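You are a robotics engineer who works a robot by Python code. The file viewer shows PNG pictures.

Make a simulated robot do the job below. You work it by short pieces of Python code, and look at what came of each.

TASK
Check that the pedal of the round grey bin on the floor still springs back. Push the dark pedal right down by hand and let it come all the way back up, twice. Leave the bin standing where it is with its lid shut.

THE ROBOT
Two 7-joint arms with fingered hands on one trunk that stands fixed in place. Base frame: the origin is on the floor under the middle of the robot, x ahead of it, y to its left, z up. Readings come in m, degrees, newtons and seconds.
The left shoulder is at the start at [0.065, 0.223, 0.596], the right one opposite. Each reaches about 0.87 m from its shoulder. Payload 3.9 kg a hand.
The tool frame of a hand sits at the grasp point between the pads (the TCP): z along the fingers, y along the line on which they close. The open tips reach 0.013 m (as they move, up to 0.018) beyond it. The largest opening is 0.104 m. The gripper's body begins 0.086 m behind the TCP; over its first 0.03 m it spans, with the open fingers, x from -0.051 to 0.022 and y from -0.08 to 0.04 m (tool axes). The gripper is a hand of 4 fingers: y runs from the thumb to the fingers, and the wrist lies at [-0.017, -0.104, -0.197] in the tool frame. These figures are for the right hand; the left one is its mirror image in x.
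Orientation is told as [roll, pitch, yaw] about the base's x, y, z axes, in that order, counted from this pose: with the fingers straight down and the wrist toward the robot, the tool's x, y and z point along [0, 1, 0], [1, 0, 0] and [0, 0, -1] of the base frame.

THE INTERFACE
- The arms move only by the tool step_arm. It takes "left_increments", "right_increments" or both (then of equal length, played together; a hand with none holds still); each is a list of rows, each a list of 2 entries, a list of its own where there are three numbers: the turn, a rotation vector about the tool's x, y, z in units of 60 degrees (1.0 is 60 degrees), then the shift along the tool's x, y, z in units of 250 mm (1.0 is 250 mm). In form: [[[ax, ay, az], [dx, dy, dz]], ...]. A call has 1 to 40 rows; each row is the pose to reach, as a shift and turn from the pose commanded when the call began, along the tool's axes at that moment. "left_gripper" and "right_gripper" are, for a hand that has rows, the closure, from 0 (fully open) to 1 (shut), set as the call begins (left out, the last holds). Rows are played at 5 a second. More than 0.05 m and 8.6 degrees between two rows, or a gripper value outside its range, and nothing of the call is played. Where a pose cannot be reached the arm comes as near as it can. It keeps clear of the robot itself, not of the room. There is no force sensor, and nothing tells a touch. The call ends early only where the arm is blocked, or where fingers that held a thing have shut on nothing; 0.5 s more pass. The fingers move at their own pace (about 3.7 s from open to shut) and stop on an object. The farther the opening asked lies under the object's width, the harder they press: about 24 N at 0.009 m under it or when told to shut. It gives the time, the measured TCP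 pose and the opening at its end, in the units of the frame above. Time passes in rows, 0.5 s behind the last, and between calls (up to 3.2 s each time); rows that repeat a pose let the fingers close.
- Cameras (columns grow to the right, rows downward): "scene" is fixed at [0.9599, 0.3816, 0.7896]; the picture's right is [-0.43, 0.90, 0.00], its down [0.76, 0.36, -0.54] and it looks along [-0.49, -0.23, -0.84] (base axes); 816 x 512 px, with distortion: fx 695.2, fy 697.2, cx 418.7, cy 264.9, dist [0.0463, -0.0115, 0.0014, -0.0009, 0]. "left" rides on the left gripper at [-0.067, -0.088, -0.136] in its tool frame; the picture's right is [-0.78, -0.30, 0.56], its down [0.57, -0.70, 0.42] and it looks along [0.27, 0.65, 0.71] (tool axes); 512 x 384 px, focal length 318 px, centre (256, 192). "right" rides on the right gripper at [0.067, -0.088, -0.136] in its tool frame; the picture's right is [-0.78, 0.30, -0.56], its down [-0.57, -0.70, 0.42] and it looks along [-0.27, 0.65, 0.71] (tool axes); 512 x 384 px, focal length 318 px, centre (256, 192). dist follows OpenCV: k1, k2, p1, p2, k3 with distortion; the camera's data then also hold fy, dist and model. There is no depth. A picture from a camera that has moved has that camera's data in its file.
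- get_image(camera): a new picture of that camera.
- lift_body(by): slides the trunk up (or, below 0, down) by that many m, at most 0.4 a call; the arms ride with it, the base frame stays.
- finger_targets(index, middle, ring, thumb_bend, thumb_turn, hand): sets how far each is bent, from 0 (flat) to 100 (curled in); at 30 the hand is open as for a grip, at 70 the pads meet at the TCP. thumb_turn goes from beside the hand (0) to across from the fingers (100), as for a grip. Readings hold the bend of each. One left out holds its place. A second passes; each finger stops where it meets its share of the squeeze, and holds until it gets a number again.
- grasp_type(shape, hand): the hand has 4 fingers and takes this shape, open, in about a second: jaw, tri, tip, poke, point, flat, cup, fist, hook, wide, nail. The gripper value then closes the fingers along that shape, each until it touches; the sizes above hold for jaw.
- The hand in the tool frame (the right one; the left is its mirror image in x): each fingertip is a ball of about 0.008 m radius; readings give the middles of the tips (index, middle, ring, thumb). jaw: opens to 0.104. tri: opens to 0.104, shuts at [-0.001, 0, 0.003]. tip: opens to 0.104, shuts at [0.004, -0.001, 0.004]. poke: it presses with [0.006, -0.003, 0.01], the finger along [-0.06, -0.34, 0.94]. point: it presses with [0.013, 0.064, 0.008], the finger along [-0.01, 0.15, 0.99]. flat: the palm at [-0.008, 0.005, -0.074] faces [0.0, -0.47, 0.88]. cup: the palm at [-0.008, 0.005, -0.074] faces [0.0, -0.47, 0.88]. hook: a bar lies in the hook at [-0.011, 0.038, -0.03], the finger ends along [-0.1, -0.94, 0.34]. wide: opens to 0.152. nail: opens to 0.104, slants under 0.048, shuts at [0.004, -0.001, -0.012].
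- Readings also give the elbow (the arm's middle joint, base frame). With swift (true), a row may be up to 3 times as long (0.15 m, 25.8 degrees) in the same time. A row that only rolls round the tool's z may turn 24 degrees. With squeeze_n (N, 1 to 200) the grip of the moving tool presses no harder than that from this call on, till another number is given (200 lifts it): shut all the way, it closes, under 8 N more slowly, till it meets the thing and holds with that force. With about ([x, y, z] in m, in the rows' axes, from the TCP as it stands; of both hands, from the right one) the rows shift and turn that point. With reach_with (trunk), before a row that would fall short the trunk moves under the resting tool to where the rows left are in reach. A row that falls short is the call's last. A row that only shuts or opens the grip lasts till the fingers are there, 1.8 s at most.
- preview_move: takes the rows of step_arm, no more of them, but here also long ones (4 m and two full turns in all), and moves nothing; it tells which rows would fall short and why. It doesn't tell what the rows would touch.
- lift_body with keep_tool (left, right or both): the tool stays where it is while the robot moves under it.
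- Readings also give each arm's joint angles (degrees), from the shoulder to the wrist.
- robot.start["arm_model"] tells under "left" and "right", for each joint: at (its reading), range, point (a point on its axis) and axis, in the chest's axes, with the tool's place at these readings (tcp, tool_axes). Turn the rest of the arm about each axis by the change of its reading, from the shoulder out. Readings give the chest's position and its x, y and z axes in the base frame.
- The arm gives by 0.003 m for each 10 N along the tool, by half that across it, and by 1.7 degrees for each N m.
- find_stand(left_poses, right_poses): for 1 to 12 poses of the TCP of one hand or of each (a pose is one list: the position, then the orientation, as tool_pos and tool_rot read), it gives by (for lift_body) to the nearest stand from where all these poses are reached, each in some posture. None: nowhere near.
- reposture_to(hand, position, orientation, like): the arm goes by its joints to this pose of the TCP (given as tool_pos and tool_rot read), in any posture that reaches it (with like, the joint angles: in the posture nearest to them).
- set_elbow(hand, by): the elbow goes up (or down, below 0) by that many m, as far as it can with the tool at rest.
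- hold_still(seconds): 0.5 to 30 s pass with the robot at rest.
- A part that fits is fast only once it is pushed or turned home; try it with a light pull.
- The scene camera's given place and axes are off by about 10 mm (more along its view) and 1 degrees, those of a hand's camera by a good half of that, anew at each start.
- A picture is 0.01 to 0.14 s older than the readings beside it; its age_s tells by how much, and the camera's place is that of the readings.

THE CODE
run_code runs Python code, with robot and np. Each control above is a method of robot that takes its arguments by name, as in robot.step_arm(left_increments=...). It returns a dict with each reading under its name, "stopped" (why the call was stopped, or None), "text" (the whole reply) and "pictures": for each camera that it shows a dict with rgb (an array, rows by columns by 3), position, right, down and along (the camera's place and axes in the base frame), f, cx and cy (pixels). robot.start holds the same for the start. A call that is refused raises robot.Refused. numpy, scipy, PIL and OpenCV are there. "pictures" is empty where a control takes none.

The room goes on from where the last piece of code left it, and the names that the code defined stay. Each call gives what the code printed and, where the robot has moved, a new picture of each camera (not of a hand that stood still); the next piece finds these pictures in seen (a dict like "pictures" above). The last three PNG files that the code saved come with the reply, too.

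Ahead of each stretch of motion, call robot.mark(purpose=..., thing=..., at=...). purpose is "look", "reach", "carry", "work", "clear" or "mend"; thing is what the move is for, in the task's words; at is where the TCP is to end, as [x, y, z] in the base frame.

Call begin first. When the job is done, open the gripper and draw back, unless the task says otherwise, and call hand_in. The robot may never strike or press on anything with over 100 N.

Request:
begin()

```text
The code runs in /workdir/runs/start0.
time: 0.0
left_tool_pos: [0.4184, 0.3858, 0.2942]
left_tool_rot: [0.0, 0.0, 0.0]
left_width: 0.1035
left_shape: jaw
left_bend: [30.0, 30.0, 30.0, 30.0, 98.0]
left_fingertips: [[-0.0122, 0.06, 0.0034], [0.0104, 0.06, 0.0035], [0.0346, 0.0601, -0.0001], [-0.0002, -0.0601, 0.001]]
left_joint angles: [-14.8, 17.0, 16.8, 135.7, 26.7, -87.0, -2.4]
left_elbow: [0.0191, 0.3152, 0.3262]
right_tool_pos: [0.6042, -0.063, 0.3158]
right_tool_rot: [0.0, -0.1, 0.1]
right_width: 0.1038
right_shape: jaw
right_bend: [30.0, 30.0, 30.0, 30.0, 98.0]
right_fingertips: [[0.0123, 0.059, 0.0026], [-0.0117, 0.0604, 0.0041], [-0.0348, 0.0596, 0.0], [0.0004, -0.0604, 0.0016]]
right_joint angles: [55.9, 45.8, -51.6, 95.8, -138.9, 75.2, -123.8]
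right_elbow: [0.3187, -0.3723, 0.5143]
trunk travel left (down, up): [-0.048, 0.892]
chest position: [-0.0007, 0.0003, 0.595]
chest axes: [[1.0, 0.0004, -0.0001], [-0.0004, 1.0, 0.0], [0.0001, 0.0, 1.0]]
at 0 s; pictures: scene, right, left
```

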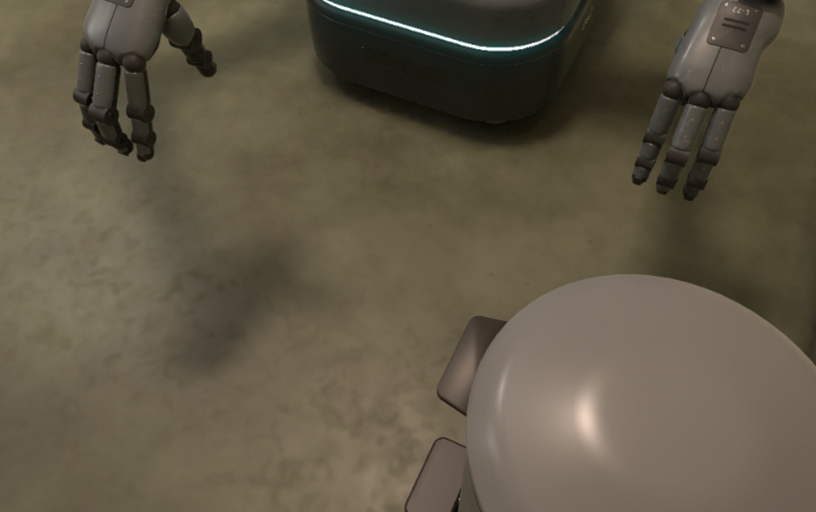

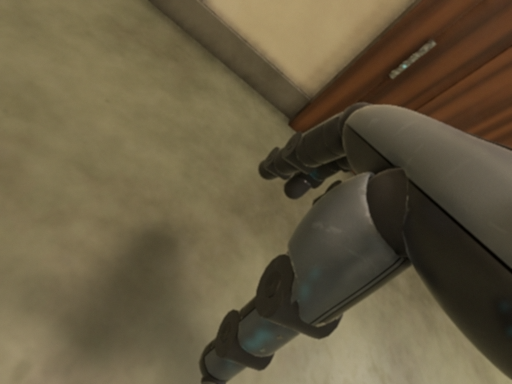

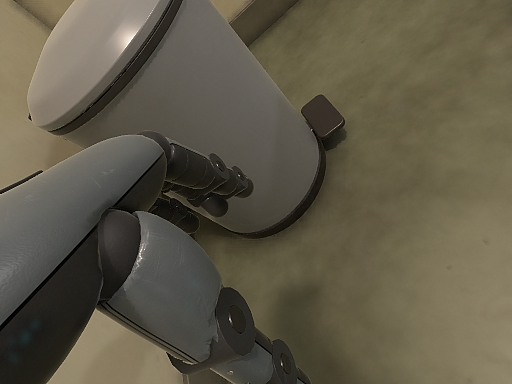

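```python
from PIL import Image
import cv2
S=robot.start
print(S.keys())
for k,p in S['pictures'].items():
    print(k,{a:(b if a!='rgb' else b.shape) for a,b in p.items()})
print(S['arm_model'])
im=Image.fromarray(S['pictures']['scene']['rgb'])
def gam(a,g=0.6): return (255*(np.asarray(a)/255.)**g).astype(np.uint8)
Image.fromarray(gam(im.crop((360,260,616,512)).resize((1024,1008),Image.BICUBIC))).save('a.png')
im=Image.fromarray(S['pictures']['left']['rgb'])
Image.fromarray(gam(im.resize((1280,960),Image.BICUBIC))).save('b.png')
Image.fromarray(gam(im.crop((260,60,380,180)).resize((960,960),Image.BICUBIC))).save('c.png')
```

```text
dict_keys(['stopped', 'text', 'time', 'left_tool_pos', 'left_tool_rot', 'left_width', 'left_shape', 'left_bend', 'left_fingertips', 'left_joint angles', 'left_elbow', 'right_tool_pos', 'right_tool_rot', 'right_width', 'right_shape', 'right_bend', 'right_fingertips', 'right_joint angles', 'right_elbow', 'trunk travel left (down, up)', 'chest position', 'chest axes', 'pictures', 'arm_model'])
scene {'position': array([0.9599, 0.3816, 0.7896]), 'right': array([-0.4299,  0.9029,  0.    ]), 'down': array([ 0.7588,  0.3613, -0.5419]), 'along': array([-0.4893, -0.233 , -0.8404]), 'f': 695.2, 'cx': 418.7, 'cy': 264.9, 'fy': 697.2, 'dist': array([ 0.0463, -0.0115,  0.0014, -0.0009,  0.    ]), 'model': 'radial', 'age_s': 0.117, 'rgb': (512, 816, 3)}
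right {'position': array([0.5127, 0.0033, 0.4526]), 'right': array([ 0.297 , -0.7753,  0.5573]), 'down': array([-0.7007, -0.5736, -0.4245]), 'along': array([ 0.6487, -0.2644, -0.7136]), 'f': 317.7, 'cx': 256.0, 'cy': 192.0, 'age_s': 0.117, 'rgb': (384, 512, 3)}
left {'position': array([0.3295, 0.3195, 0.4306]), 'right': array([-0.2973, -0.7757, -0.5566]), 'down': array([-0.7019,  0.5727, -0.4234]), 'along': array([ 0.6472,  0.2649, -0.7148]), 'f': 317.7, 'cx': 256.0, 'cy': 192.0, 'age_s': 0.099, 'rgb': (384, 512, 3)}
{'left': {'at': [-14.76, 17.04, 16.81, 135.7, 26.69, -86.98, -2.35], 'range': [[-66.0, 170.0], [-23.0, 147.0], [-147.0, 147.0], [2.0, 144.0], [-164.0, 164.0], [-115.0, 115.0], [-172.0, 172.0]], 'point': [[0.0699, 0.1535, 0.0001], [0.0647, 0.2228, 0.0007], [0.0426, 0.2474, -0.0795], [0.0186, 0.3151, -0.271], [0.1235, 0.3329, -0.2325], [0.3135, 0.4038, -0.1046], [0.3466, 0.4039, -0.1485]], 'axis': [[0.0, -0.9553, -0.2956], [0.9671, 0.0753, -0.2432], [0.2546, -0.2834, 0.9246], [0.2803, -0.8934, -0.351], [-0.8286, -0.0406, -0.5584], [0.0328, -0.9992, 0.024], [-0.6018, -0.0005, 0.7986]], 'slides': [False, False, False, False, False, False, False], 'tcp': [0.4179, 0.3871, -0.3012], 'tool_axes': [[0.0, 1.0, 0.0006], [1.0, 0.0, 0.0], [0.0, 0.0006, -1.0]]}, 'right': {'at': [55.91, 45.83, -51.59, 95.76, -138.9, 75.19, -123.81], 'range': [[-66.0, 170.0], [-23.0, 147.0], [-147.0, 147.0], [2.0, 144.0], [-164.0, 164.0], [-115.0, 115.0], [-172.0, 172.0]], 'point': [[0.0699, -0.1536, 0.0001], [0.0869, -0.2204, 0.0087], [0.15, -0.2727, -0.0198], [0.3168, -0.3726, -0.0836], [0.4039, -0.3006, -0.08], [0.4981, -0.0802, -0.083], [0.5312, -0.0801, -0.1269]], 'axis': [[0.0, -0.9554, 0.2955], [-0.5604, -0.2447, -0.7913], [0.7269, -0.6033, -0.3282], [0.1924, -0.2799, 0.9406], [0.583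, 0.8035, 0.1199], [-0.6638, 0.5563, -0.4999], [0.6019, 0.0006, -0.7986]], 'slides': [False, False, False, False, False, False, False], 'tcp': [0.6026, -0.0632, -0.2795], 'tool_axes': [[-0.0005, 1.0, 0.0004], [1.0, 0.0005, 0.0001], [0.0001, 0.0004, -1.0]]}}
at 0 s; pictures: a.png, b.png, c.png
```

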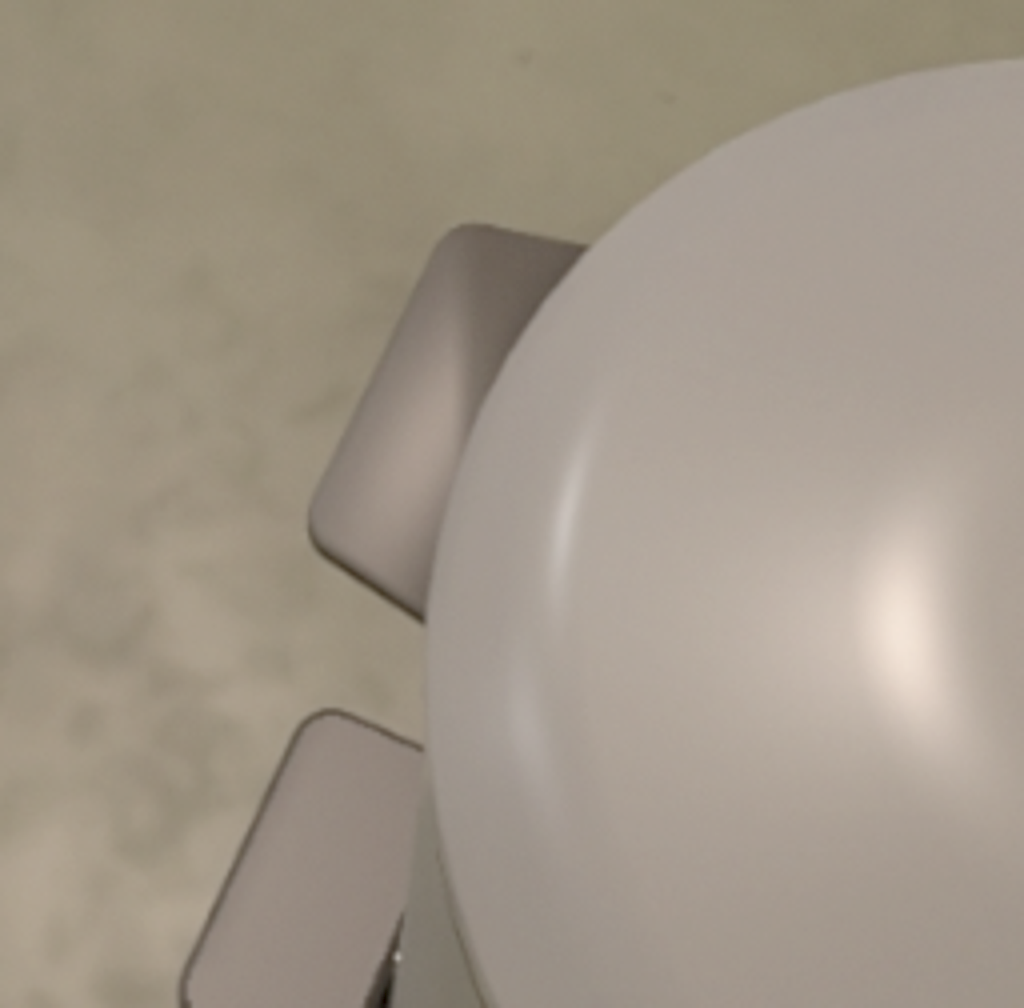

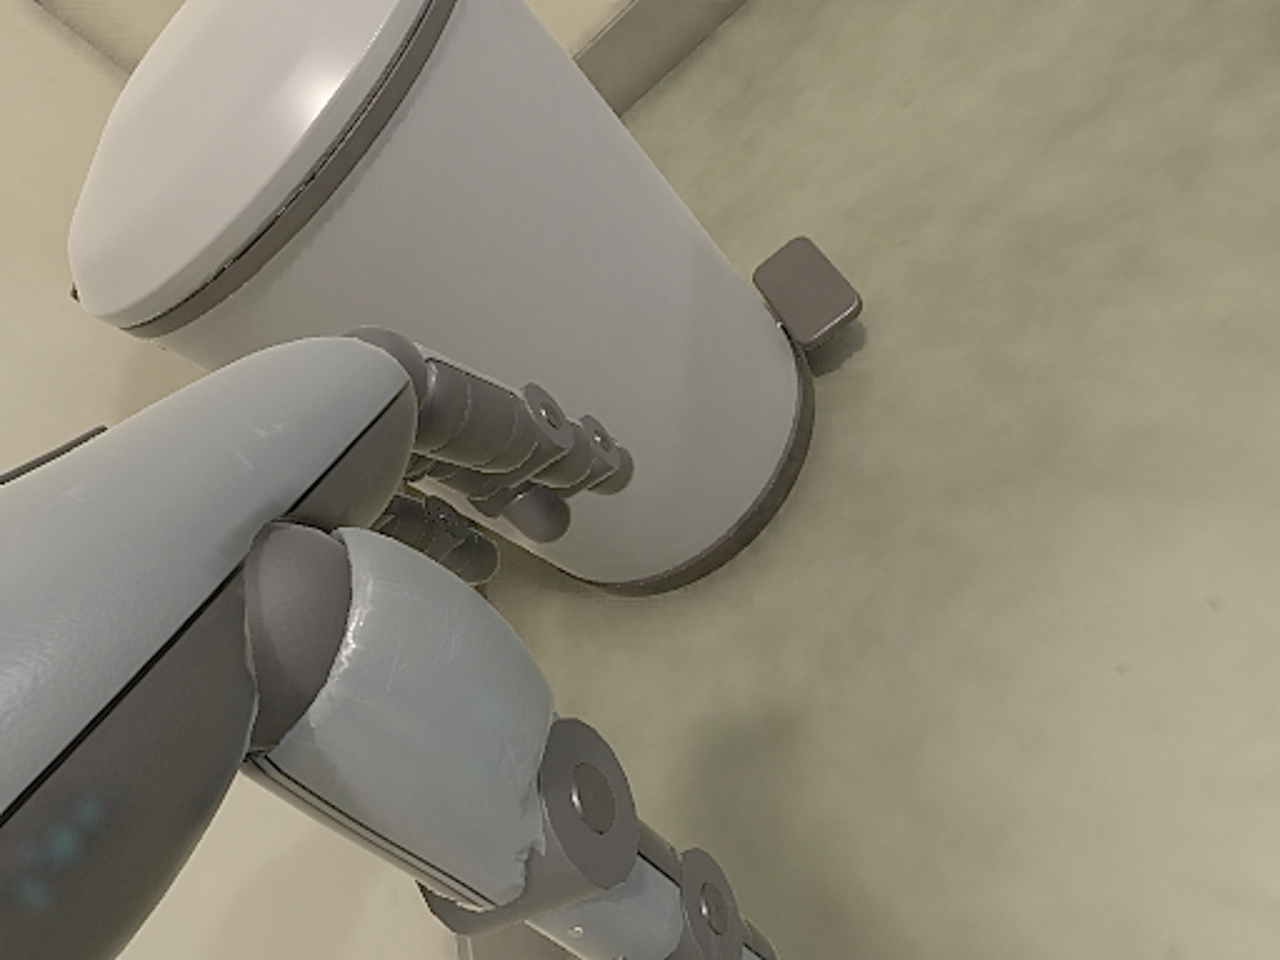

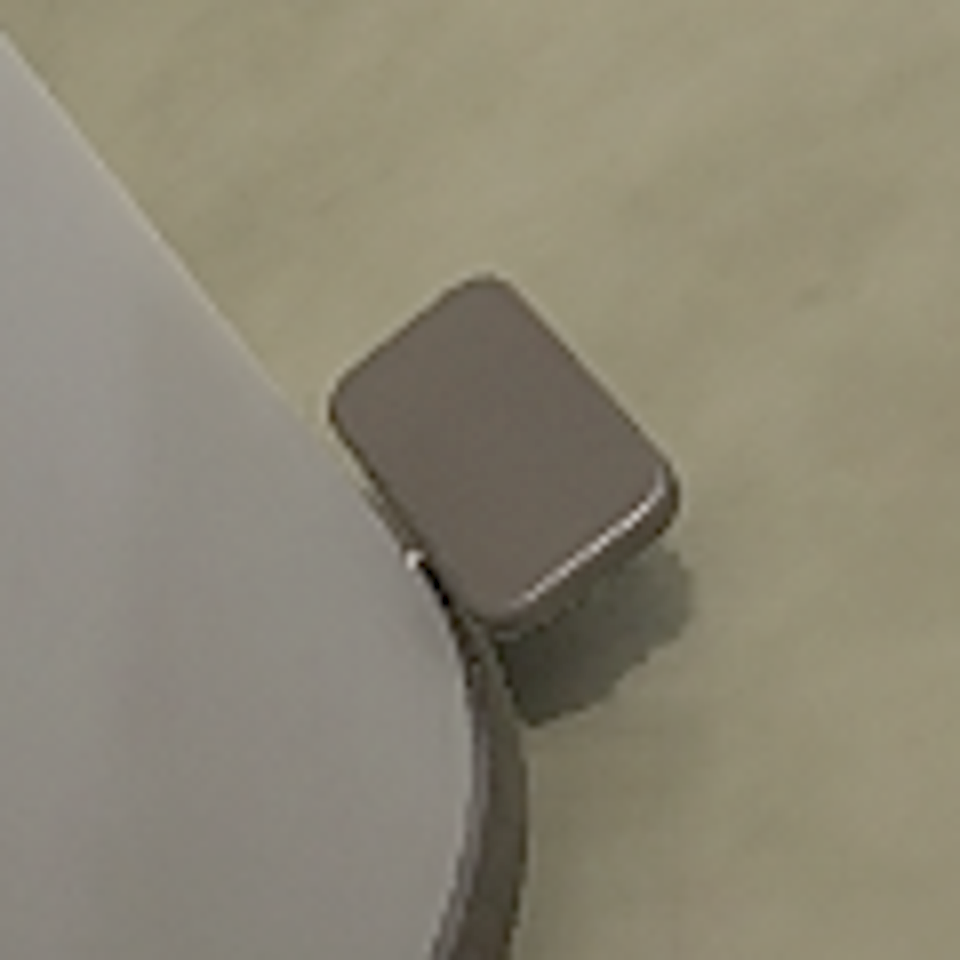

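```python
def ray(p,u,v):
    if 'dist' in p:
        K=np.array([[p['f'],0,p['cx']],[0,p['fy'],p['cy']],[0,0,1]])
        x,y=cv2.undistortPoints(np.array([[[u,v]]],float),K,np.array(p['dist'],float))[0,0]
    else:
        x,y=(u-p['cx'])/p['f'],(v-p['cy'])/p['f']
    d=x*np.array(p['right'])+y*np.array(p['down'])+np.array(p['along'])
    return np.array(p['position']),d/np.linalg.norm(d)
def onz(p,u,v,z):
    o,d=ray(p,u,v); return o+d*(z-o[2])/d[2]
def tri(*rs):
    A=np.zeros((3,3));b=np.zeros(3)
    for o,d in rs:
        M=np.eye(3)-np.outer(d,d);A+=M;b+=M@o
    X=np.linalg.solve(A,b)
    return X,[np.linalg.norm(np.cross(X-o,d)) for o,d in rs]
def proj(p,X):
    X=np.atleast_2d(X)-np.array(p['position'])
    c=np.stack([X@np.array(p['right']),X@np.array(p['down']),X@np.array(p['along'])],1)
    if 'dist' in p:
        K=np.array([[p['f'],0,p['cx']],[0,p['fy'],p['cy']],[0,0,1]])
        return cv2.projectPoints(c,np.zeros(3),np.zeros(3),K,np.array(p['dist'],float))[0][:,0]
    return np.stack([p['cx']+p['f']*c[:,0]/c[:,2],p['cy']+p['f']*c[:,1]/c[:,2]],1)
np.set_printoptions(precision=4,suppress=True)
P0=S['pictures'];sc=P0['scene'];lf=P0['left']
sa=lambda x,y:(360+x/4,260+y/4)
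lc=lambda x,y:(260+x/8,60+y/8)
# pedal corners
print('near outer',tri(ray(sc,*sa(320,712)),ray(lf,*lc(672,480))))
print('far outer',tri(ray(sc,*sa(183,990)),ray(lf,*lc(487,275))))
for z in (0.02,0.03,0.04,0.05,0.06):
    print(z,[onz(lf,*lc(*q),z) for q in [(672,480),(487,275),(332,405),(500,622)]],[onz(sc,*sa(*q),z) for q in [(320,712),(183,990)]])
# base ring on floor
lb=lambda x,y:(x/2.5,y/2.5)
pts=np.array([onz(lf,*lb(*q),0) for q in [(814,400),(808,450),(780,510),(740,552),(700,578),(660,593),(625,596)]])
def circ(pts):
    A=np.c_[2*pts[:,0],2*pts[:,1],np.ones(len(pts))];s=np.linalg.lstsq(A,(pts[:,:2]**2).sum(1),rcond=None)[0]
    r=np.sqrt(s[2]+s[0]**2+s[1]**2)
    return s[:2],r,np.linalg.norm(pts[:,:2]-s[:2],axis=1)-r
print(circ(pts))
for z in (0.3,0.33,0.36,0.39,0.42):
    a=np.array([onz(sc,*q,z) for q in [(484,511),(467,430),(480,365),(507,321),(560,287),(630,274),(700,285),(760,315),(815,363)]])
    b=np.array([onz(lf,*lb(*q),z) for q in [(128,328),(160,316),(220,272),(300,190),(370,100),(432,5)]])
    print(z,circ(a)[:2],circ(b)[:2],[onz(sc,*sa(*q),z) for q in [(455,228),(312,530)]])
```

```text
near outer (array([0.7117, 0.2837, 0.0217]), [np.float64(0.006389396864103886), np.float64(0.00638939686410379)])
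far outer (array([0.7965, 0.2838, 0.0234]), [np.float64(0.0047732220040818596), np.float64(0.004773222004081702)])
0.02 [array([0.714 , 0.2771, 0.02  ]), array([0.8011, 0.2786, 0.02  ]), array([0.799 , 0.3238, 0.02  ]), array([0.7108, 0.3221, 0.02  ])] [array([0.7113, 0.29  , 0.02  ]), array([0.7958, 0.2882, 0.02  ])]
0.03 [array([0.7047, 0.2782, 0.03  ]), array([0.7897, 0.2796, 0.03  ]), array([0.7875, 0.3237, 0.03  ]), array([0.7015, 0.322 , 0.03  ])] [array([0.7145, 0.2912, 0.03  ]), array([0.7979, 0.2894, 0.03  ])]
0.04 [array([0.6953, 0.2792, 0.04  ]), array([0.7782, 0.2806, 0.04  ]), array([0.7761, 0.3236, 0.04  ]), array([0.6922, 0.3219, 0.04  ])] [array([0.7178, 0.2923, 0.04  ]), array([0.8   , 0.2906, 0.04  ])]
0.05 [array([0.6859, 0.2802, 0.05  ]), array([0.7667, 0.2816, 0.05  ]), array([0.7647, 0.3234, 0.05  ]), array([0.6829, 0.3219, 0.05  ])] [array([0.721 , 0.2935, 0.05  ]), array([0.8022, 0.2918, 0.05  ])]
0.06 [array([0.6766, 0.2813, 0.06  ]), array([0.7552, 0.2826, 0.06  ]), array([0.7532, 0.3233, 0.06  ]), array([0.6736, 0.3218, 0.06  ])] [array([0.7242, 0.2947, 0.06  ]), array([0.8043, 0.293 , 0.06  ])]
(array([0.7355, 0.4493]), np.float64(0.12160287165318384), array([-0.0003,  0.    ,  0.0008, -0.0003, -0.0007, -0.0001,  0.0004]))
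0.3 (array([0.7333, 0.4669]), np.float64(0.1396671172472395)) (array([0.9309, 0.5083]), np.float64(0.18627399602008568)) [array([0.7005, 0.3068, 0.3   ]), array([0.7709, 0.3076, 0.3   ])]
0.33 (array([0.7472, 0.4617]), np.float64(0.13110908310218797)) (array([0.7928, 0.465 ]), np.float64(0.14348517610735742)) [array([0.7164, 0.3114, 0.33  ]), array([0.7825, 0.3121, 0.33  ])]
0.36 (array([0.761 , 0.4564]), np.float64(0.1225510489571369)) (array([0.6546, 0.4216]), np.float64(0.10069635619461682)) [array([0.7323, 0.316 , 0.36  ]), array([0.794 , 0.3167, 0.36  ])]
0.39 (array([0.7749, 0.4512]), np.float64(0.11399301481208332)) (array([0.5165, 0.3782]), np.float64(0.057907536281889715)) [array([0.7482, 0.3206, 0.39  ]), array([0.8056, 0.3212, 0.39  ])]
0.42 (array([0.7888, 0.446 ]), np.float64(0.10543498066703558)) (array([0.3783, 0.3348]), np.float64(0.015118716369149689)) [array([0.7641, 0.3251, 0.42  ]), array([0.8172, 0.3257, 0.42  ])]
at 0 s; pictures: none, as the robot has not moved
```

```python
from scipy.spatial.transform import Rotation as Rot, Slerp
R0=np.array([[0,1,0],[1,0,0],[0,0,-1.]]).T
def Rof(rpy): return Rot.from_euler('xyz',rpy,degrees=True).as_matrix()@R0
def rpyof(R): return Rot.from_matrix(R@R0.T).as_euler('xyz',degrees=True)
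def rows_for(poses,p0,Rc):
    return [[list(Rot.from_matrix(Rc.T@R).as_rotvec(degrees=True)/60),list(Rc.T@(np.array(p)-p0)/0.25)] for p,R in poses]
TIP=np.array([-0.013,0.064,0.008]);WR=np.array([0.017,-0.104,-0.197])
p0=np.array(S['left_tool_pos']);Rc=Rof(S['left_tool_rot'])
for rpy in ([0,0,30],[0,0,45],[10,0,35],[10,0,45],[5,-5,45],[0,-8,45],[0,0,55]):
  for tip in ([0.73,0.295,0.005],[0.745,0.295,0.005]):
    R=Rof(rpy);p=np.array(tip)-R@TIP
    w=p+R@WR
    c=p+R@np.array([0.051,0.042,-0.02])
    r=robot.find_stand(left_poses=[list(p)+rpy])
    pv=robot.preview_move(left_increments=rows_for([(p,R)],p0,Rc))
    print(rpy,tip,'wrist d',round(np.linalg.norm(w-[0.065,0.223,0.548]),3),'clear',round(np.linalg.norm(c[:2]-[0.745,0.455])-0.125,3),'\n  ',r['text'],'\n  ',pv['text'])
```

```text
[0, 0, 30] [0.73, 0.295, 0.005] wrist d 0.607 clear 0.008 
   by: None 
   every row is in reach
left fingertips at the last pose, as now bent (base frame): [[0.725, 0.295, 0.01], [0.714, 0.315, 0.009], [0.702, 0.336, 0.013], [0.616, 0.246, 0.012]]
[0, 0, 30] [0.745, 0.295, 0.005] wrist d 0.62 clear 0.001 
   by: None 
   every row is in reach
left fingertips at the last pose, as now bent (base frame): [[0.74, 0.295, 0.01], [0.729, 0.315, 0.009], [0.717, 0.336, 0.013], [0.631, 0.246, 0.012]]
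[0, 0, 45] [0.73, 0.295, 0.005] wrist d 0.625 clear 0.026 
   by: None 
   every row is in reach
left fingertips at the last pose, as now bent (base frame): [[0.725, 0.294, 0.01], [0.71, 0.311, 0.009], [0.693, 0.328, 0.013], [0.633, 0.218, 0.012]]
[0, 0, 45] [0.745, 0.295, 0.005] wrist d 0.638 clear 0.019 
   by: None 
   left hand would fall short: row 1 (row 1: the arm is stretched; short by 0.016 m and 2.0 degrees; no clear posture reaches the last pose from here; with reach_with the robot looks for a place from which the rows are in reach)
left fingertips at the last pose, as now bent (base frame): [[0.74, 0.294, 0.01], [0.725, 0.311, 0.009], [0.708, 0.328, 0.013], [0.648, 0.218, 0.012]]
[10, 0, 35] [0.73, 0.295, 0.005] wrist d 0.629 clear 0.017 
   by: None 
   left hand would fall short: row 1 (row 1: the arm is stretched; short by 0.008 m and 1.0 degrees; another posture of the arm reaches the last pose; with reach_with the robot looks for a place from which the rows are in reach)
left fingertips at the last pose, as now bent (base frame): [[0.725, 0.294, 0.01], [0.713, 0.313, 0.013], [0.7, 0.332, 0.021], [0.621, 0.235, 0.014]]
[10, 0, 35] [0.745, 0.295, 0.005] wrist d 0.642 clear 0.01 
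   by: None 
   left hand would fall short: row 1 (row 1: the arm is stretched; short by 0.018 m and 2.0 degrees; no clear posture reaches the last pose from here; with reach_with the robot looks for a place from which the rows are in reach)
left fingertips at the last pose, as now bent (base frame): [[0.74, 0.294, 0.01], [0.728, 0.313, 0.013], [0.715, 0.332, 0.021], [0.636, 0.235, 0.014]]
[10, 0, 45] [0.73, 0.295, 0.005] wrist d 0.647 clear 0.027 
   by: None 
   left hand would fall short: row 1 (row 1: the arm is stretched; short by 0.021 m and 2.0 degrees; no clear posture reaches the last pose from here; with reach_with the robot looks for a place from which the rows are in reach)
left fingertips at the last pose, as now bent (base frame): [[0.726, 0.293, 0.01], [0.71, 0.31, 0.013], [0.694, 0.326, 0.021], [0.634, 0.217, 0.014]]
[10, 0, 45] [0.745, 0.295, 0.005] wrist d 0.66 clear 0.021 
   by: None 
   left hand would fall short: row 1 (row 1: the arm is stretched; short by 0.032 m and 4.0 degrees; no clear posture reaches the last pose from here; with reach_with the robot looks for a place from which the rows are in reach)
left fingertips at the last pose, as now bent (base frame): [[0.741, 0.293, 0.01], [0.725, 0.31, 0.013], [0.709, 0.326, 0.021], [0.649, 0.217, 0.014]]
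[5, -5, 45] [0.73, 0.295, 0.005] wrist d 0.634 clear 0.029 
   by: None 
   left hand would fall short: row 1 (row 1: the arm is stretched; short by 0.014 m and 2.0 degrees; no clear posture reaches the last pose from here; with reach_with the robot looks for a place from which the rows are in reach)
left fingertips at the last pose, as now bent (base frame): [[0.725, 0.293, 0.01], [0.71, 0.31, 0.011], [0.693, 0.326, 0.017], [0.633, 0.217, 0.002]]
[5, -5, 45] [0.745, 0.295, 0.005] wrist d 0.647 clear 0.022 
   by: None 
   left hand would fall short: row 1 (row 1: the arm is stretched; short by 0.022 m and 2.0 degrees; no clear posture reaches the last pose from here; with reach_with the robot looks for a place from which the rows are in reach)
left fingertips at the last pose, as now bent (base frame): [[0.74, 0.293, 0.01], [0.725, 0.31, 0.011], [0.708, 0.326, 0.017], [0.648, 0.217, 0.002]]
[0, -8, 45] [0.73, 0.295, 0.005] wrist d 0.625 clear 0.029 
   by: None 
   left hand would fall short: row 1 (row 1: the arm is stretched; short by 0.007 m and 1.0 degrees; another posture of the arm reaches the last pose; with reach_with the robot looks for a place from which the rows are in reach)
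left fingertips at the last pose, as now bent (base frame): [[0.725, 0.293, 0.009], [0.709, 0.31, 0.008], [0.692, 0.327, 0.012], [0.633, 0.218, -0.005]]
[0, -8, 45] [0.745, 0.295, 0.005] wrist d 0.637 clear 0.022 
   by: None 
   left hand would fall short: row 1 (row 1: the arm is stretched; short by 0.018 m and 2.0 degrees; no clear posture reaches the last pose from here; with reach_with the robot looks for a place from which the rows are in reach)
left fingertips at the last pose, as now bent (base frame): [[0.74, 0.293, 0.009], [0.724, 0.31, 0.008], [0.707, 0.327, 0.012], [0.648, 0.218, -0.005]]
[0, 0, 55] [0.73, 0.295, 0.005] wrist d 0.642 clear 0.037 
   by: None 
   left hand would fall short: row 1 (row 1: the arm is stretched; short by 0.019 m and 2.0 degrees; no clear posture reaches the last pose from here; with reach_with the robot looks for a place from which the rows are in reach)
left fingertips at the last pose, as now bent (base frame): [[0.726, 0.293, 0.01], [0.708, 0.307, 0.009], [0.688, 0.321, 0.013], [0.648, 0.202, 0.012]]
[0, 0, 55] [0.745, 0.295, 0.005] wrist d 0.655 clear 0.031 
   by: None 
   left hand would fall short: row 1 (row 1: the arm is stretched; short by 0.029 m and 4.0 degrees; no clear posture reaches the last pose from here; with reach_with the robot looks for a place from which the rows are in reach)
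left fingertips at the last pose, as now bent (base frame): [[0.741, 0.293, 0.01], [0.723, 0.307, 0.009], [0.703, 0.321, 0.013], [0.663, 0.202, 0.012]]
at 0 s; pictures: scene
```

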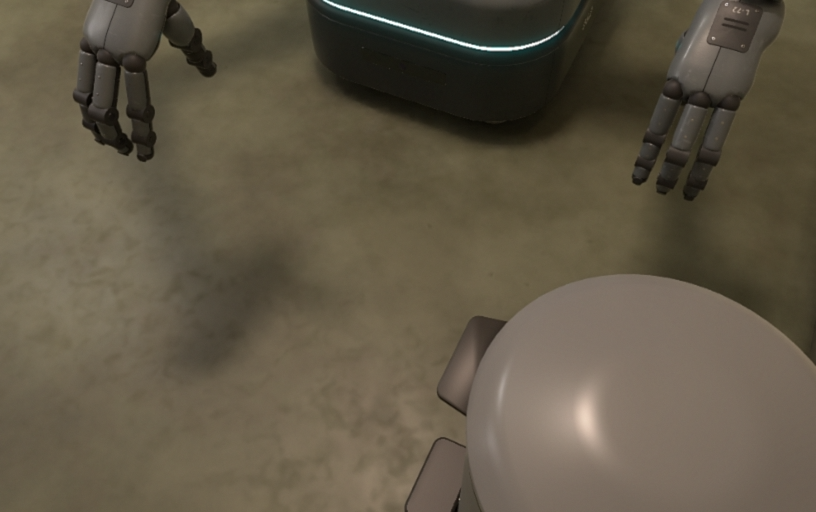

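```python
from scipy.optimize import least_squares
AM=S['arm_model']['left']
def fk(q,chest=np.array([-0.0007,0.0003,0.595])):
    R=np.eye(3);t=np.zeros(3);pts=[]
    for i in range(7):
        a=np.array(AM['axis'][i]);a=a/np.linalg.norm(a);c=np.array(AM['point'][i])
        pts.append(R@c+t+chest)
        Ri=Rot.from_rotvec(a*np.radians(q[i]-AM['at'][i])).as_matrix()
        t=t+R@(c-Ri@c);R=R@Ri
    return R@np.array(AM['tcp'])+t+chest,R@np.array(AM['tool_axes']).T,np.array(pts)
lo,hi=np.array(AM['range']).T
def ik(p,R,q0,cz):
    ch=np.array([-0.0007,0.0003,cz])
    def f(q):
        a,b,_=fk(q,ch)
        return np.r_[(a-p)*1000,Rot.from_matrix(b@R.T).as_rotvec(degrees=True)*3,(q-q0)*0.003]
    s=least_squares(f,q0,bounds=(lo,hi));return s.x,np.linalg.norm(s.fun[:3])
for rpy in ([0,0,30],[0,0,40],[0,0,45],[0,0,55]):
  for tip in ([0.73,0.295,0.005],[0.745,0.295,0.005]):
    R=Rof(rpy);p=np.array(tip)-R@TIP
    for cz in (0.595,0.55):
        q,e=ik(p,R,np.array([40,10,10,50,20,-20,0.]),cz);print(rpy,tip,cz,q.round(0),round(e,1))
def tipsW(r,h):
    return np.array(r[h+'_tool_pos'])+np.array(r[h+'_fingertips'])@Rof(r[h+'_tool_rot']).T
from PIL import ImageDraw
def show(p,name,box=None,k=2,marks=None,g=0.6,lines=None):
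    im=Image.fromarray(gam(p['rgb'],g))
    if box is None: box=(0,0)+im.size
    im=im.crop(box);im=im.resize((int(im.width*k),int(im.height*k)),Image.BICUBIC)
    d=ImageDraw.Draw(im)
    T=lambda X:(proj(p,X)+0.5-np.array(box[:2]))*k
    if marks is not None:
        for u,v in T(marks): d.ellipse((u-3,v-3,u+3,v+3),outline='red')
    for L in (lines or []): d.line([tuple(q) for q in T(L)],fill='cyan')
    im.save(name)
show(sc,'a.png',(0,0,816,256),2,np.r_[tipsW(S,'left'),tipsW(S,'right')])
show(lf,'b.png',(128,100,384,384),4,tipsW(S,'left'))
```

```text
[0, 0, 30] [0.73, 0.295, 0.005] 0.595 [ 35.   5.  -9.  26. -26. -35.  66.] 0.0
[0, 0, 30] [0.73, 0.295, 0.005] 0.55 [ 29.   1.   1.  45. -27. -45.  52.] 0.0
[0, 0, 30] [0.745, 0.295, 0.005] 0.595 [ 44.   8. -38.  12.  -3. -29.  76.] 0.0
[0, 0, 30] [0.745, 0.295, 0.005] 0.55 [ 33.   3.  -2.  38. -25. -43.  55.] 0.0
[0, 0, 40] [0.73, 0.295, 0.005] 0.595 [ 43.   5. -27.  14. -18. -38.  86.] 0.0
[0, 0, 40] [0.73, 0.295, 0.005] 0.55 [ 33.   2.  -5.  39. -29. -50.  69.] 0.0
[0, 0, 40] [0.745, 0.295, 0.005] 0.595 [  58.    9. -147.   20.   87.  -29.  108.] 1.1
[0, 0, 40] [0.745, 0.295, 0.005] 0.55 [ 38.   4.  -9.  31. -26. -48.  73.] 0.0
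[0, 0, 45] [0.73, 0.295, 0.005] 0.595 [ 49.  10. -89.  16.  37. -41. 102.] 0.0
[0, 0, 45] [0.73, 0.295, 0.005] 0.55 [ 35.   3.  -9.  34. -29. -52.  77.] 0.0
[0, 0, 45] [0.745, 0.295, 0.005] 0.595 [  59.    8. -147.   21.   88.  -32.  111.] 5.5
[0, 0, 45] [0.745, 0.295, 0.005] 0.55 [ 42.   4. -14.  25. -24. -49.  81.] 0.0
[0, 0, 55] [0.73, 0.295, 0.005] 0.595 [  59.    7. -144.   21.   89.  -39.  117.] 7.8
[0, 0, 55] [0.73, 0.295, 0.005] 0.55 [ 45.   2. -20.  19. -21. -55.  93.] 0.0
[0, 0, 55] [0.745, 0.295, 0.005] 0.595 [  60.    7. -145.   21.   89.  -37.  118.] 15.5
[0, 0, 55] [0.745, 0.295, 0.005] 0.55 [  59.   10. -113.   19.   66.  -49.  108.] 0.0
at 0 s; pictures: a.png, b.png
```

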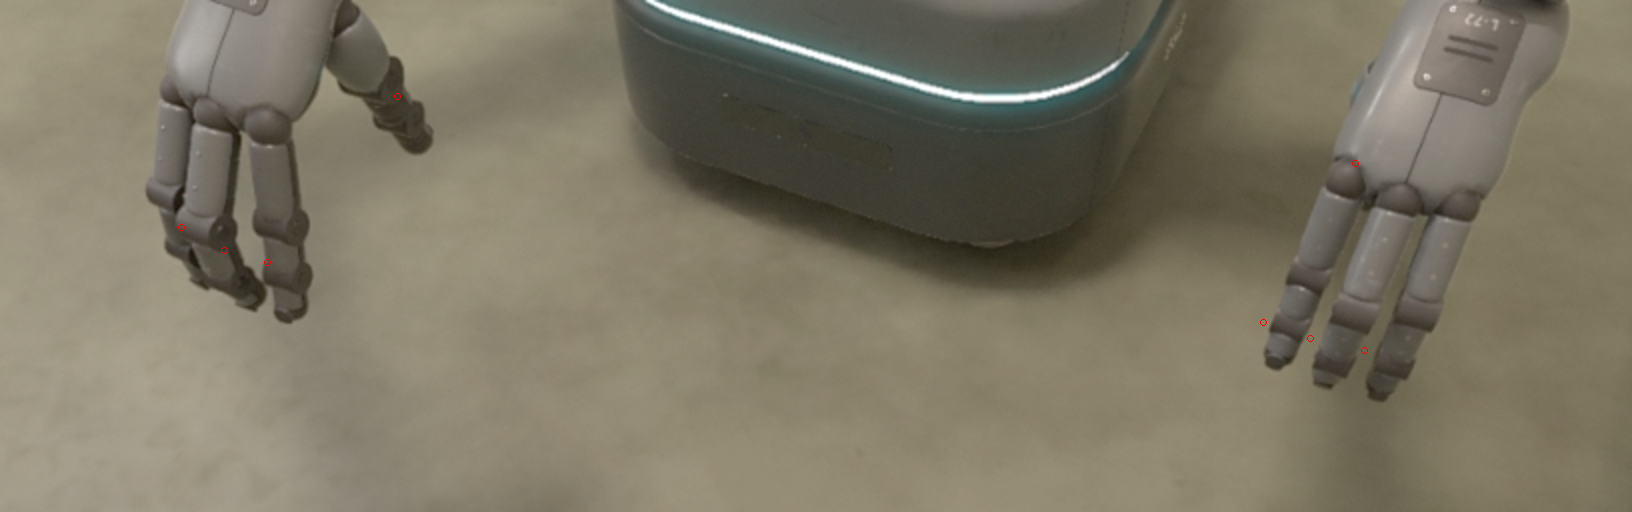

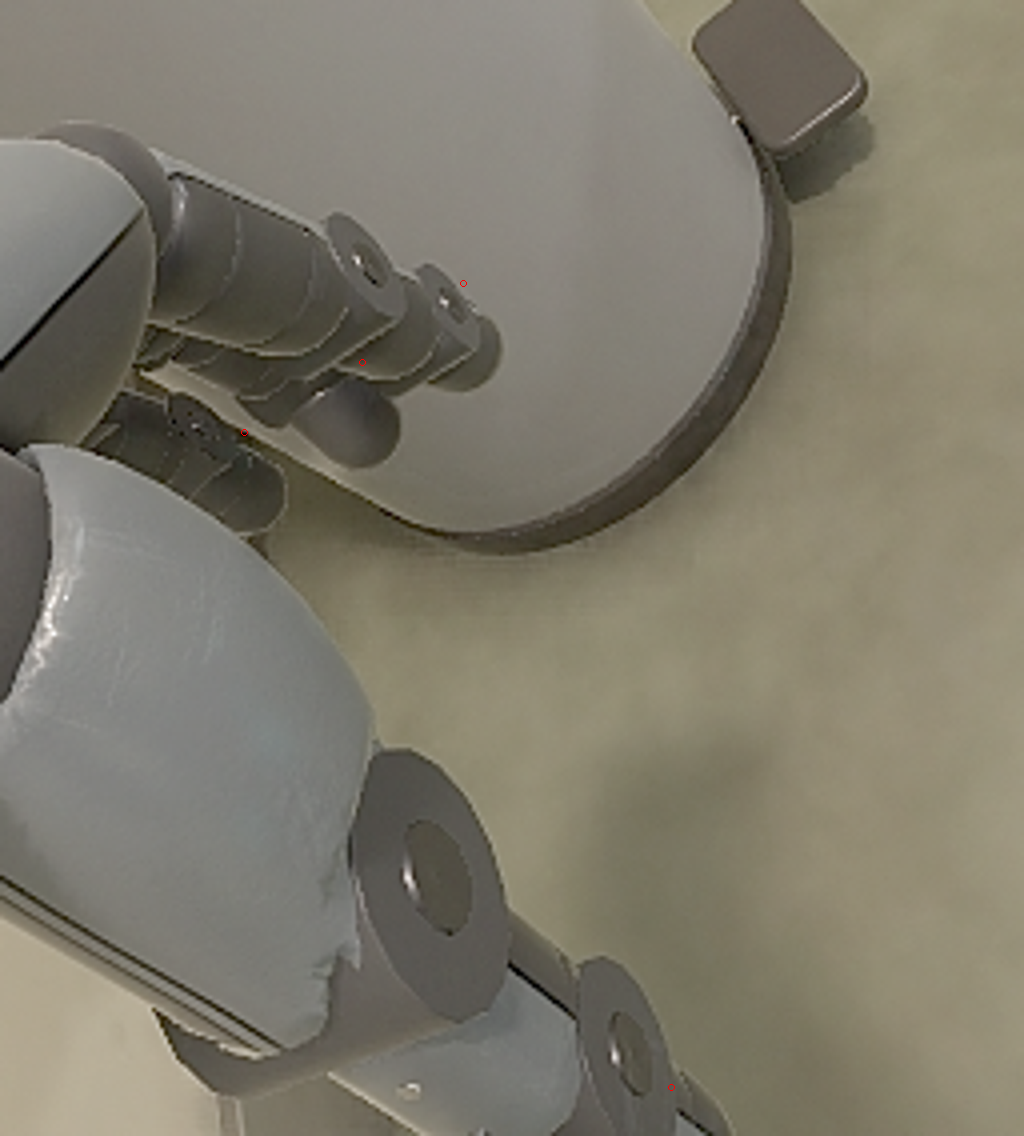

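```python
def corr(p,e):
    M=np.array([p['right'],p['down'],p['along']]).T
    q=dict(p);q['position']=np.array(p['position'])+M@e[:3]
    M=M@Rot.from_rotvec(e[3:6]).as_matrix()
    q['right'],q['down'],q['along']=M.T
    return q
tw=np.r_[tipsW(S,'left')[:3],tipsW(S,'right')[[0,1,3]]]
tu=np.array([(1279,353),(1327,371),(1380,384),(290,303),(250,293),(419,138)])/2-0.5
lw=tipsW(S,'left')[:3];lu=np.array([(462,352),(355,424),(245,492)])/4+[128,100]-0.5
pc_l=np.array([lc(*q) for q in [(672,480),(487,275),(332,405),(500,622)]])-0.5
pc_s=np.array([sa(*q) for q in [(320,712),(183,990)]])-0.5
def corners(m):
    cx,cy,cz,a,L,W=m
    u=np.array([np.cos(a),np.sin(a),0]);v=np.array([-np.sin(a),np.cos(a),0])
    return np.array([cx,cy,cz])+np.array([s*L/2*u+t*W/2*v for s,t in [(-1,-1),(1,-1),(1,1),(-1,1)]])
sig_s=np.array([.008,.008,.014,.015,.015,.015]);sig_l=sig_s*0.6
def f(x):
    s=corr(sc,x[:6]);l=corr(lf,x[6:12]);C=corners(x[12:18])
    return np.r_[(proj(s,tw)-tu).ravel()/2,(proj(l,lw)-lu).ravel()/2,(proj(l,C)-pc_l).ravel(),(proj(s,C[:2])-pc_s).ravel()/1.5,x[:6]/sig_s,x[6:12]/sig_l]
s=least_squares(f,np.r_[np.zeros(12),0.75,0.3,0.03,0,0.085,0.045]);X0=s.x
print(s.x,s.cost);print(np.sqrt(np.diag(np.linalg.inv(s.jac.T@s.jac))))
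l=corr(lf,X0[6:12]);scc=corr(sc,X0[:6])
print(circ(np.array([onz(l,*lb(*q),0) for q in [(814,400),(808,450),(780,510),(740,552),(700,578),(660,593),(625,596)]])))
for z in (0.33,0.34,0.35,0.36):
    a=np.array([onz(scc,*q,z) for q in [(484,511),(467,430),(480,365),(507,321),(560,287),(630,274),(700,285),(760,315),(815,363)]])
    b=np.array([onz(l,*lb(*q),z) for q in [(128,328),(160,316),(220,272),(300,190),(370,100),(432,5)]])
    print(z,circ(a)[:2],circ(b)[:2],[onz(scc,*sa(*q),z) for q in [(455,228),(312,530)]])
```

```text
[-0.0016 -0.0054 -0.0028  0.0164 -0.0105  0.0052  0.0006 -0.0093  0.0014
  0.0046 -0.0016  0.0028  0.7474  0.295   0.0427  0.0074  0.0838  0.0429] 5.2684397126511895
[0.0064 0.0058 0.0024 0.0088 0.0084 0.0032 0.0019 0.0018 0.0047 0.0073
 0.007  0.0085 0.0021 0.0018 0.0042 0.0163 0.0017 0.0016]
(array([0.7485, 0.4441]), np.float64(0.12253813459693144), array([-0.0003,  0.    ,  0.0008, -0.0003, -0.0007, -0.0001,  0.0004]))
0.33 (array([0.7365, 0.4506]), np.float64(0.13250246807453106)) (array([0.8193, 0.4634]), np.float64(0.14869121149701062)) [array([0.705 , 0.2987, 0.33  ]), array([0.7727, 0.2997, 0.33  ])]
0.34 (array([0.7412, 0.449 ]), np.float64(0.12965234961186808)) (array([0.7726, 0.4489]), np.float64(0.13428394906142357)) [array([0.7105, 0.3004, 0.34  ]), array([0.7766, 0.3014, 0.34  ])]
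0.35 (array([0.746 , 0.4475]), np.float64(0.12680223114921216)) (array([0.7258, 0.4345]), np.float64(0.11987668662583274)) [array([0.7159, 0.3022, 0.35  ]), array([0.7806, 0.3031, 0.35  ])]
0.36 (array([0.7507, 0.4459]), np.float64(0.12395211268654682)) (array([0.6791, 0.42  ]), np.float64(0.10546942419023723)) [array([0.7213, 0.3039, 0.36  ]), array([0.7846, 0.3048, 0.36  ])]
at 0 s; pictures: none, as the robot has not moved
```

```python
RP=Rof([0,0,45])
A_tip=np.array([0.715,0.283,0.105])
robot.mark(purpose='reach',thing='dark pedal of the bin',at=[float(v) for v in A_tip-RP@TIP])
r=robot.lift_body(by=-0.045);print(r['stopped'],r['left_tool_pos'],r['chest position'])
r=robot.grasp_type(shape='point',hand='left');print(r['text'])
cp=np.array(r['left_tool_pos']);cR=Rof(r['left_tool_rot'])
t0=cp+cR@TIP;t1=np.array([0.61,0.285,0.19])
N=12;poses=[]
box=np.array([[x,y,z] for x in(-.028,.051) for y in(-.052,.042) for z in(-.129,-.01)]+[list(TIP)])
for i in range(1,N+1):
    u=i/N;s_=u*u*(3-2*u)
    t=(1-s_)**2*t0+2*s_*(1-s_)*t1+s_**2*A_tip
    R=Rof([0,0,45*s_]);poses.append((t-R@TIP,R))
cl=[min(np.linalg.norm((p+box@R.T)[:,:2]-[0.748,0.444],axis=1))-0.123 for p,R in poses];print(np.array(cl))
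rows=rows_for(poses,cp,cR)
pv=robot.preview_move(left_increments=rows);print(pv['text'])
if min(cl)>0.025 and 'every row is in reach' in pv['text']:
    rA=robot.step_arm(left_increments=rows);cp,cR=poses[-1];print(rA['text'],cp,tipsW(rA,'left'))
```

```text
None [0.4182, 0.387, 0.25] [-0.0001, 0.0004, 0.5498]
time: 2.8
left_tool_pos: [0.418, 0.387, 0.2496]
left_tool_rot: [0.0, 0.0, 0.0]
left_width: 0.0
left_shape: point
left_bend: [28.0, 96.0, 96.0, 93.0, 82.0]
left_fingertips: [[-0.0129, 0.0633, 0.0001], [0.0118, -0.007, -0.0496], [0.0304, -0.0106, -0.0548], [-0.0212, 0.0326, -0.0267]]
left_joint angles: [-14.7, 17.0, 16.8, 135.7, 26.6, -87.1, -2.3]
left_elbow: [0.0188, 0.3144, 0.2795]
right_tool_pos: [0.6027, -0.063, 0.2715]
right_tool_rot: [0.0, -0.1, 0.1]
right_width: 0.1038
right_shape: jaw
right_bend: [30.0, 30.0, 30.0, 30.0, 98.0]
right_fingertips: [[0.0123, 0.059, 0.0026], [-0.0117, 0.0604, 0.0041], [-0.0355, 0.0607, 0.0004], [0.0004, -0.0604, 0.0016]]
right_joint angles: [55.9, 45.8, -51.5, 95.7, -138.9, 75.3, -123.9]
right_elbow: [0.3154, -0.3723, 0.4644]
trunk travel left (down, up): [-0.003, 0.937]
chest position: [-0.0001, 0.0004, 0.5498]
chest axes: [[1.0, 0.0, -0.0001], [0.0, 1.0, 0.0], [0.0001, 0.0, 1.0]]
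[0.1481 0.1376 0.1229 0.1064 0.0902 0.0758 0.0639 0.055  0.0486 0.0435
 0.0397 0.0384]
every row is in reach
left fingertips at the last pose, as now bent (base frame): [[0.715, 0.283, 0.113], [0.648, 0.25, 0.163], [0.632, 0.261, 0.168], [0.699, 0.256, 0.139]]
time: 5.6
left_tool_pos: [0.6596, 0.2443, 0.1122]
left_tool_rot: [0.2, -0.2, 44.9]
left_width: 0.0
left_shape: point
left_bend: [29.0, 100.0, 100.0, 100.0, 87.0]
left_fingertips: [[-0.0128, 0.0629, -0.0006], [0.0113, -0.0067, -0.0558], [0.03, -0.0105, -0.0608], [-0.0186, 0.0294, -0.0257]]
left_joint angles: [27.5, 12.3, -22.2, 67.8, -13.5, -75.6, 73.0]
left_elbow: [0.2337, 0.2577, 0.3107]
right_tool_pos: [0.6028, -0.0631, 0.2715]
right_tool_rot: [0.0, -0.1, 0.1]
right_width: 0.1038
right_shape: jaw
right_bend: [30.0, 30.0, 30.0, 30.0, 98.0]
right_fingertips: [[0.0123, 0.059, 0.0026], [-0.0117, 0.0604, 0.0041], [-0.0355, 0.0607, 0.0004], [0.0004, -0.0604, 0.0016]]
right_joint angles: [55.9, 45.8, -51.5, 95.7, -138.9, 75.3, -123.9]
right_elbow: [0.3154, -0.3723, 0.4644]
left joints allow a turn about the tool's z of: [120.0, -50.0]
trunk travel left (down, up): [-0.003, 0.937]
chest position: [-0.0001, 0.0004, 0.5497]
chest axes: [[1.0, 0.0, -0.0002], [0.0, 1.0, 0.0], [0.0002, 0.0, 1.0]] [0.6606 0.2469 0.113 ] [[0.7132 0.2796 0.113 ]
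 [0.6469 0.2473 0.168 ]
 [0.631  0.2578 0.1731]
 [0.6936 0.2518 0.1379]]
at 6 s; pictures: scene, right, left
```

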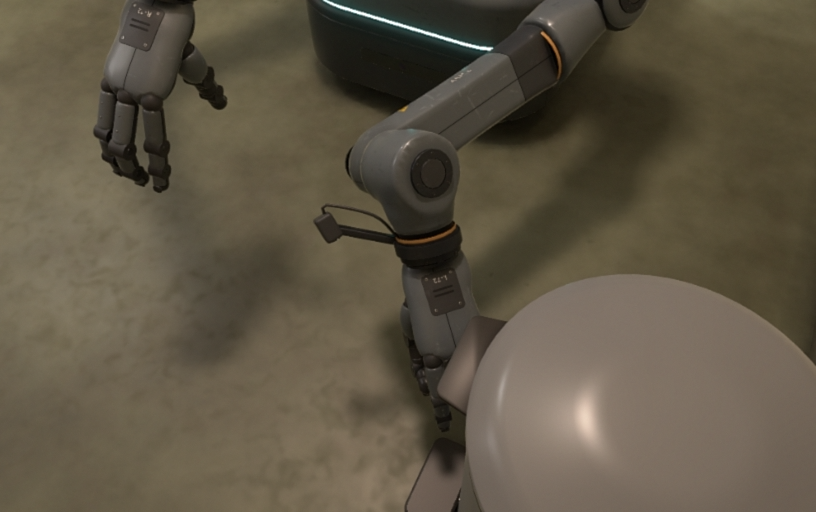

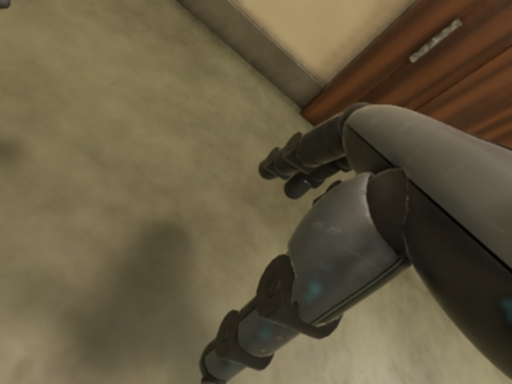

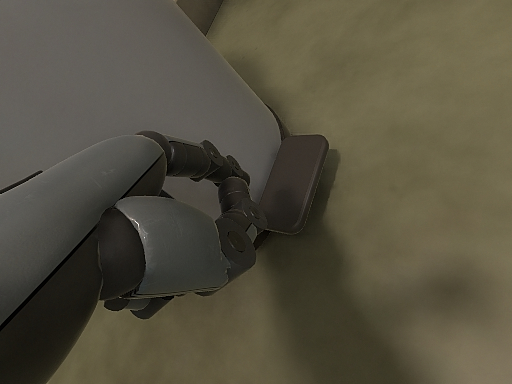

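```python
PA=dict(seen)
C=corners(X0[12:18]);L=[np.r_[C,C[:1]]]
show(corr(PA['left'],X0[6:12]),'a.png',(200,110,360,270),6,tipsW(rA,'left'),lines=L,g=0.5)
show(corr(PA['scene'],X0[:6]),'b.png',(380,384,508,512),8,tipsW(rA,'left'),lines=L,g=0.5)
print(PA['left']['position'])
```

```text
[0.6448 0.1343 0.2481]
at 6 s; pictures: a.png, b.png
```

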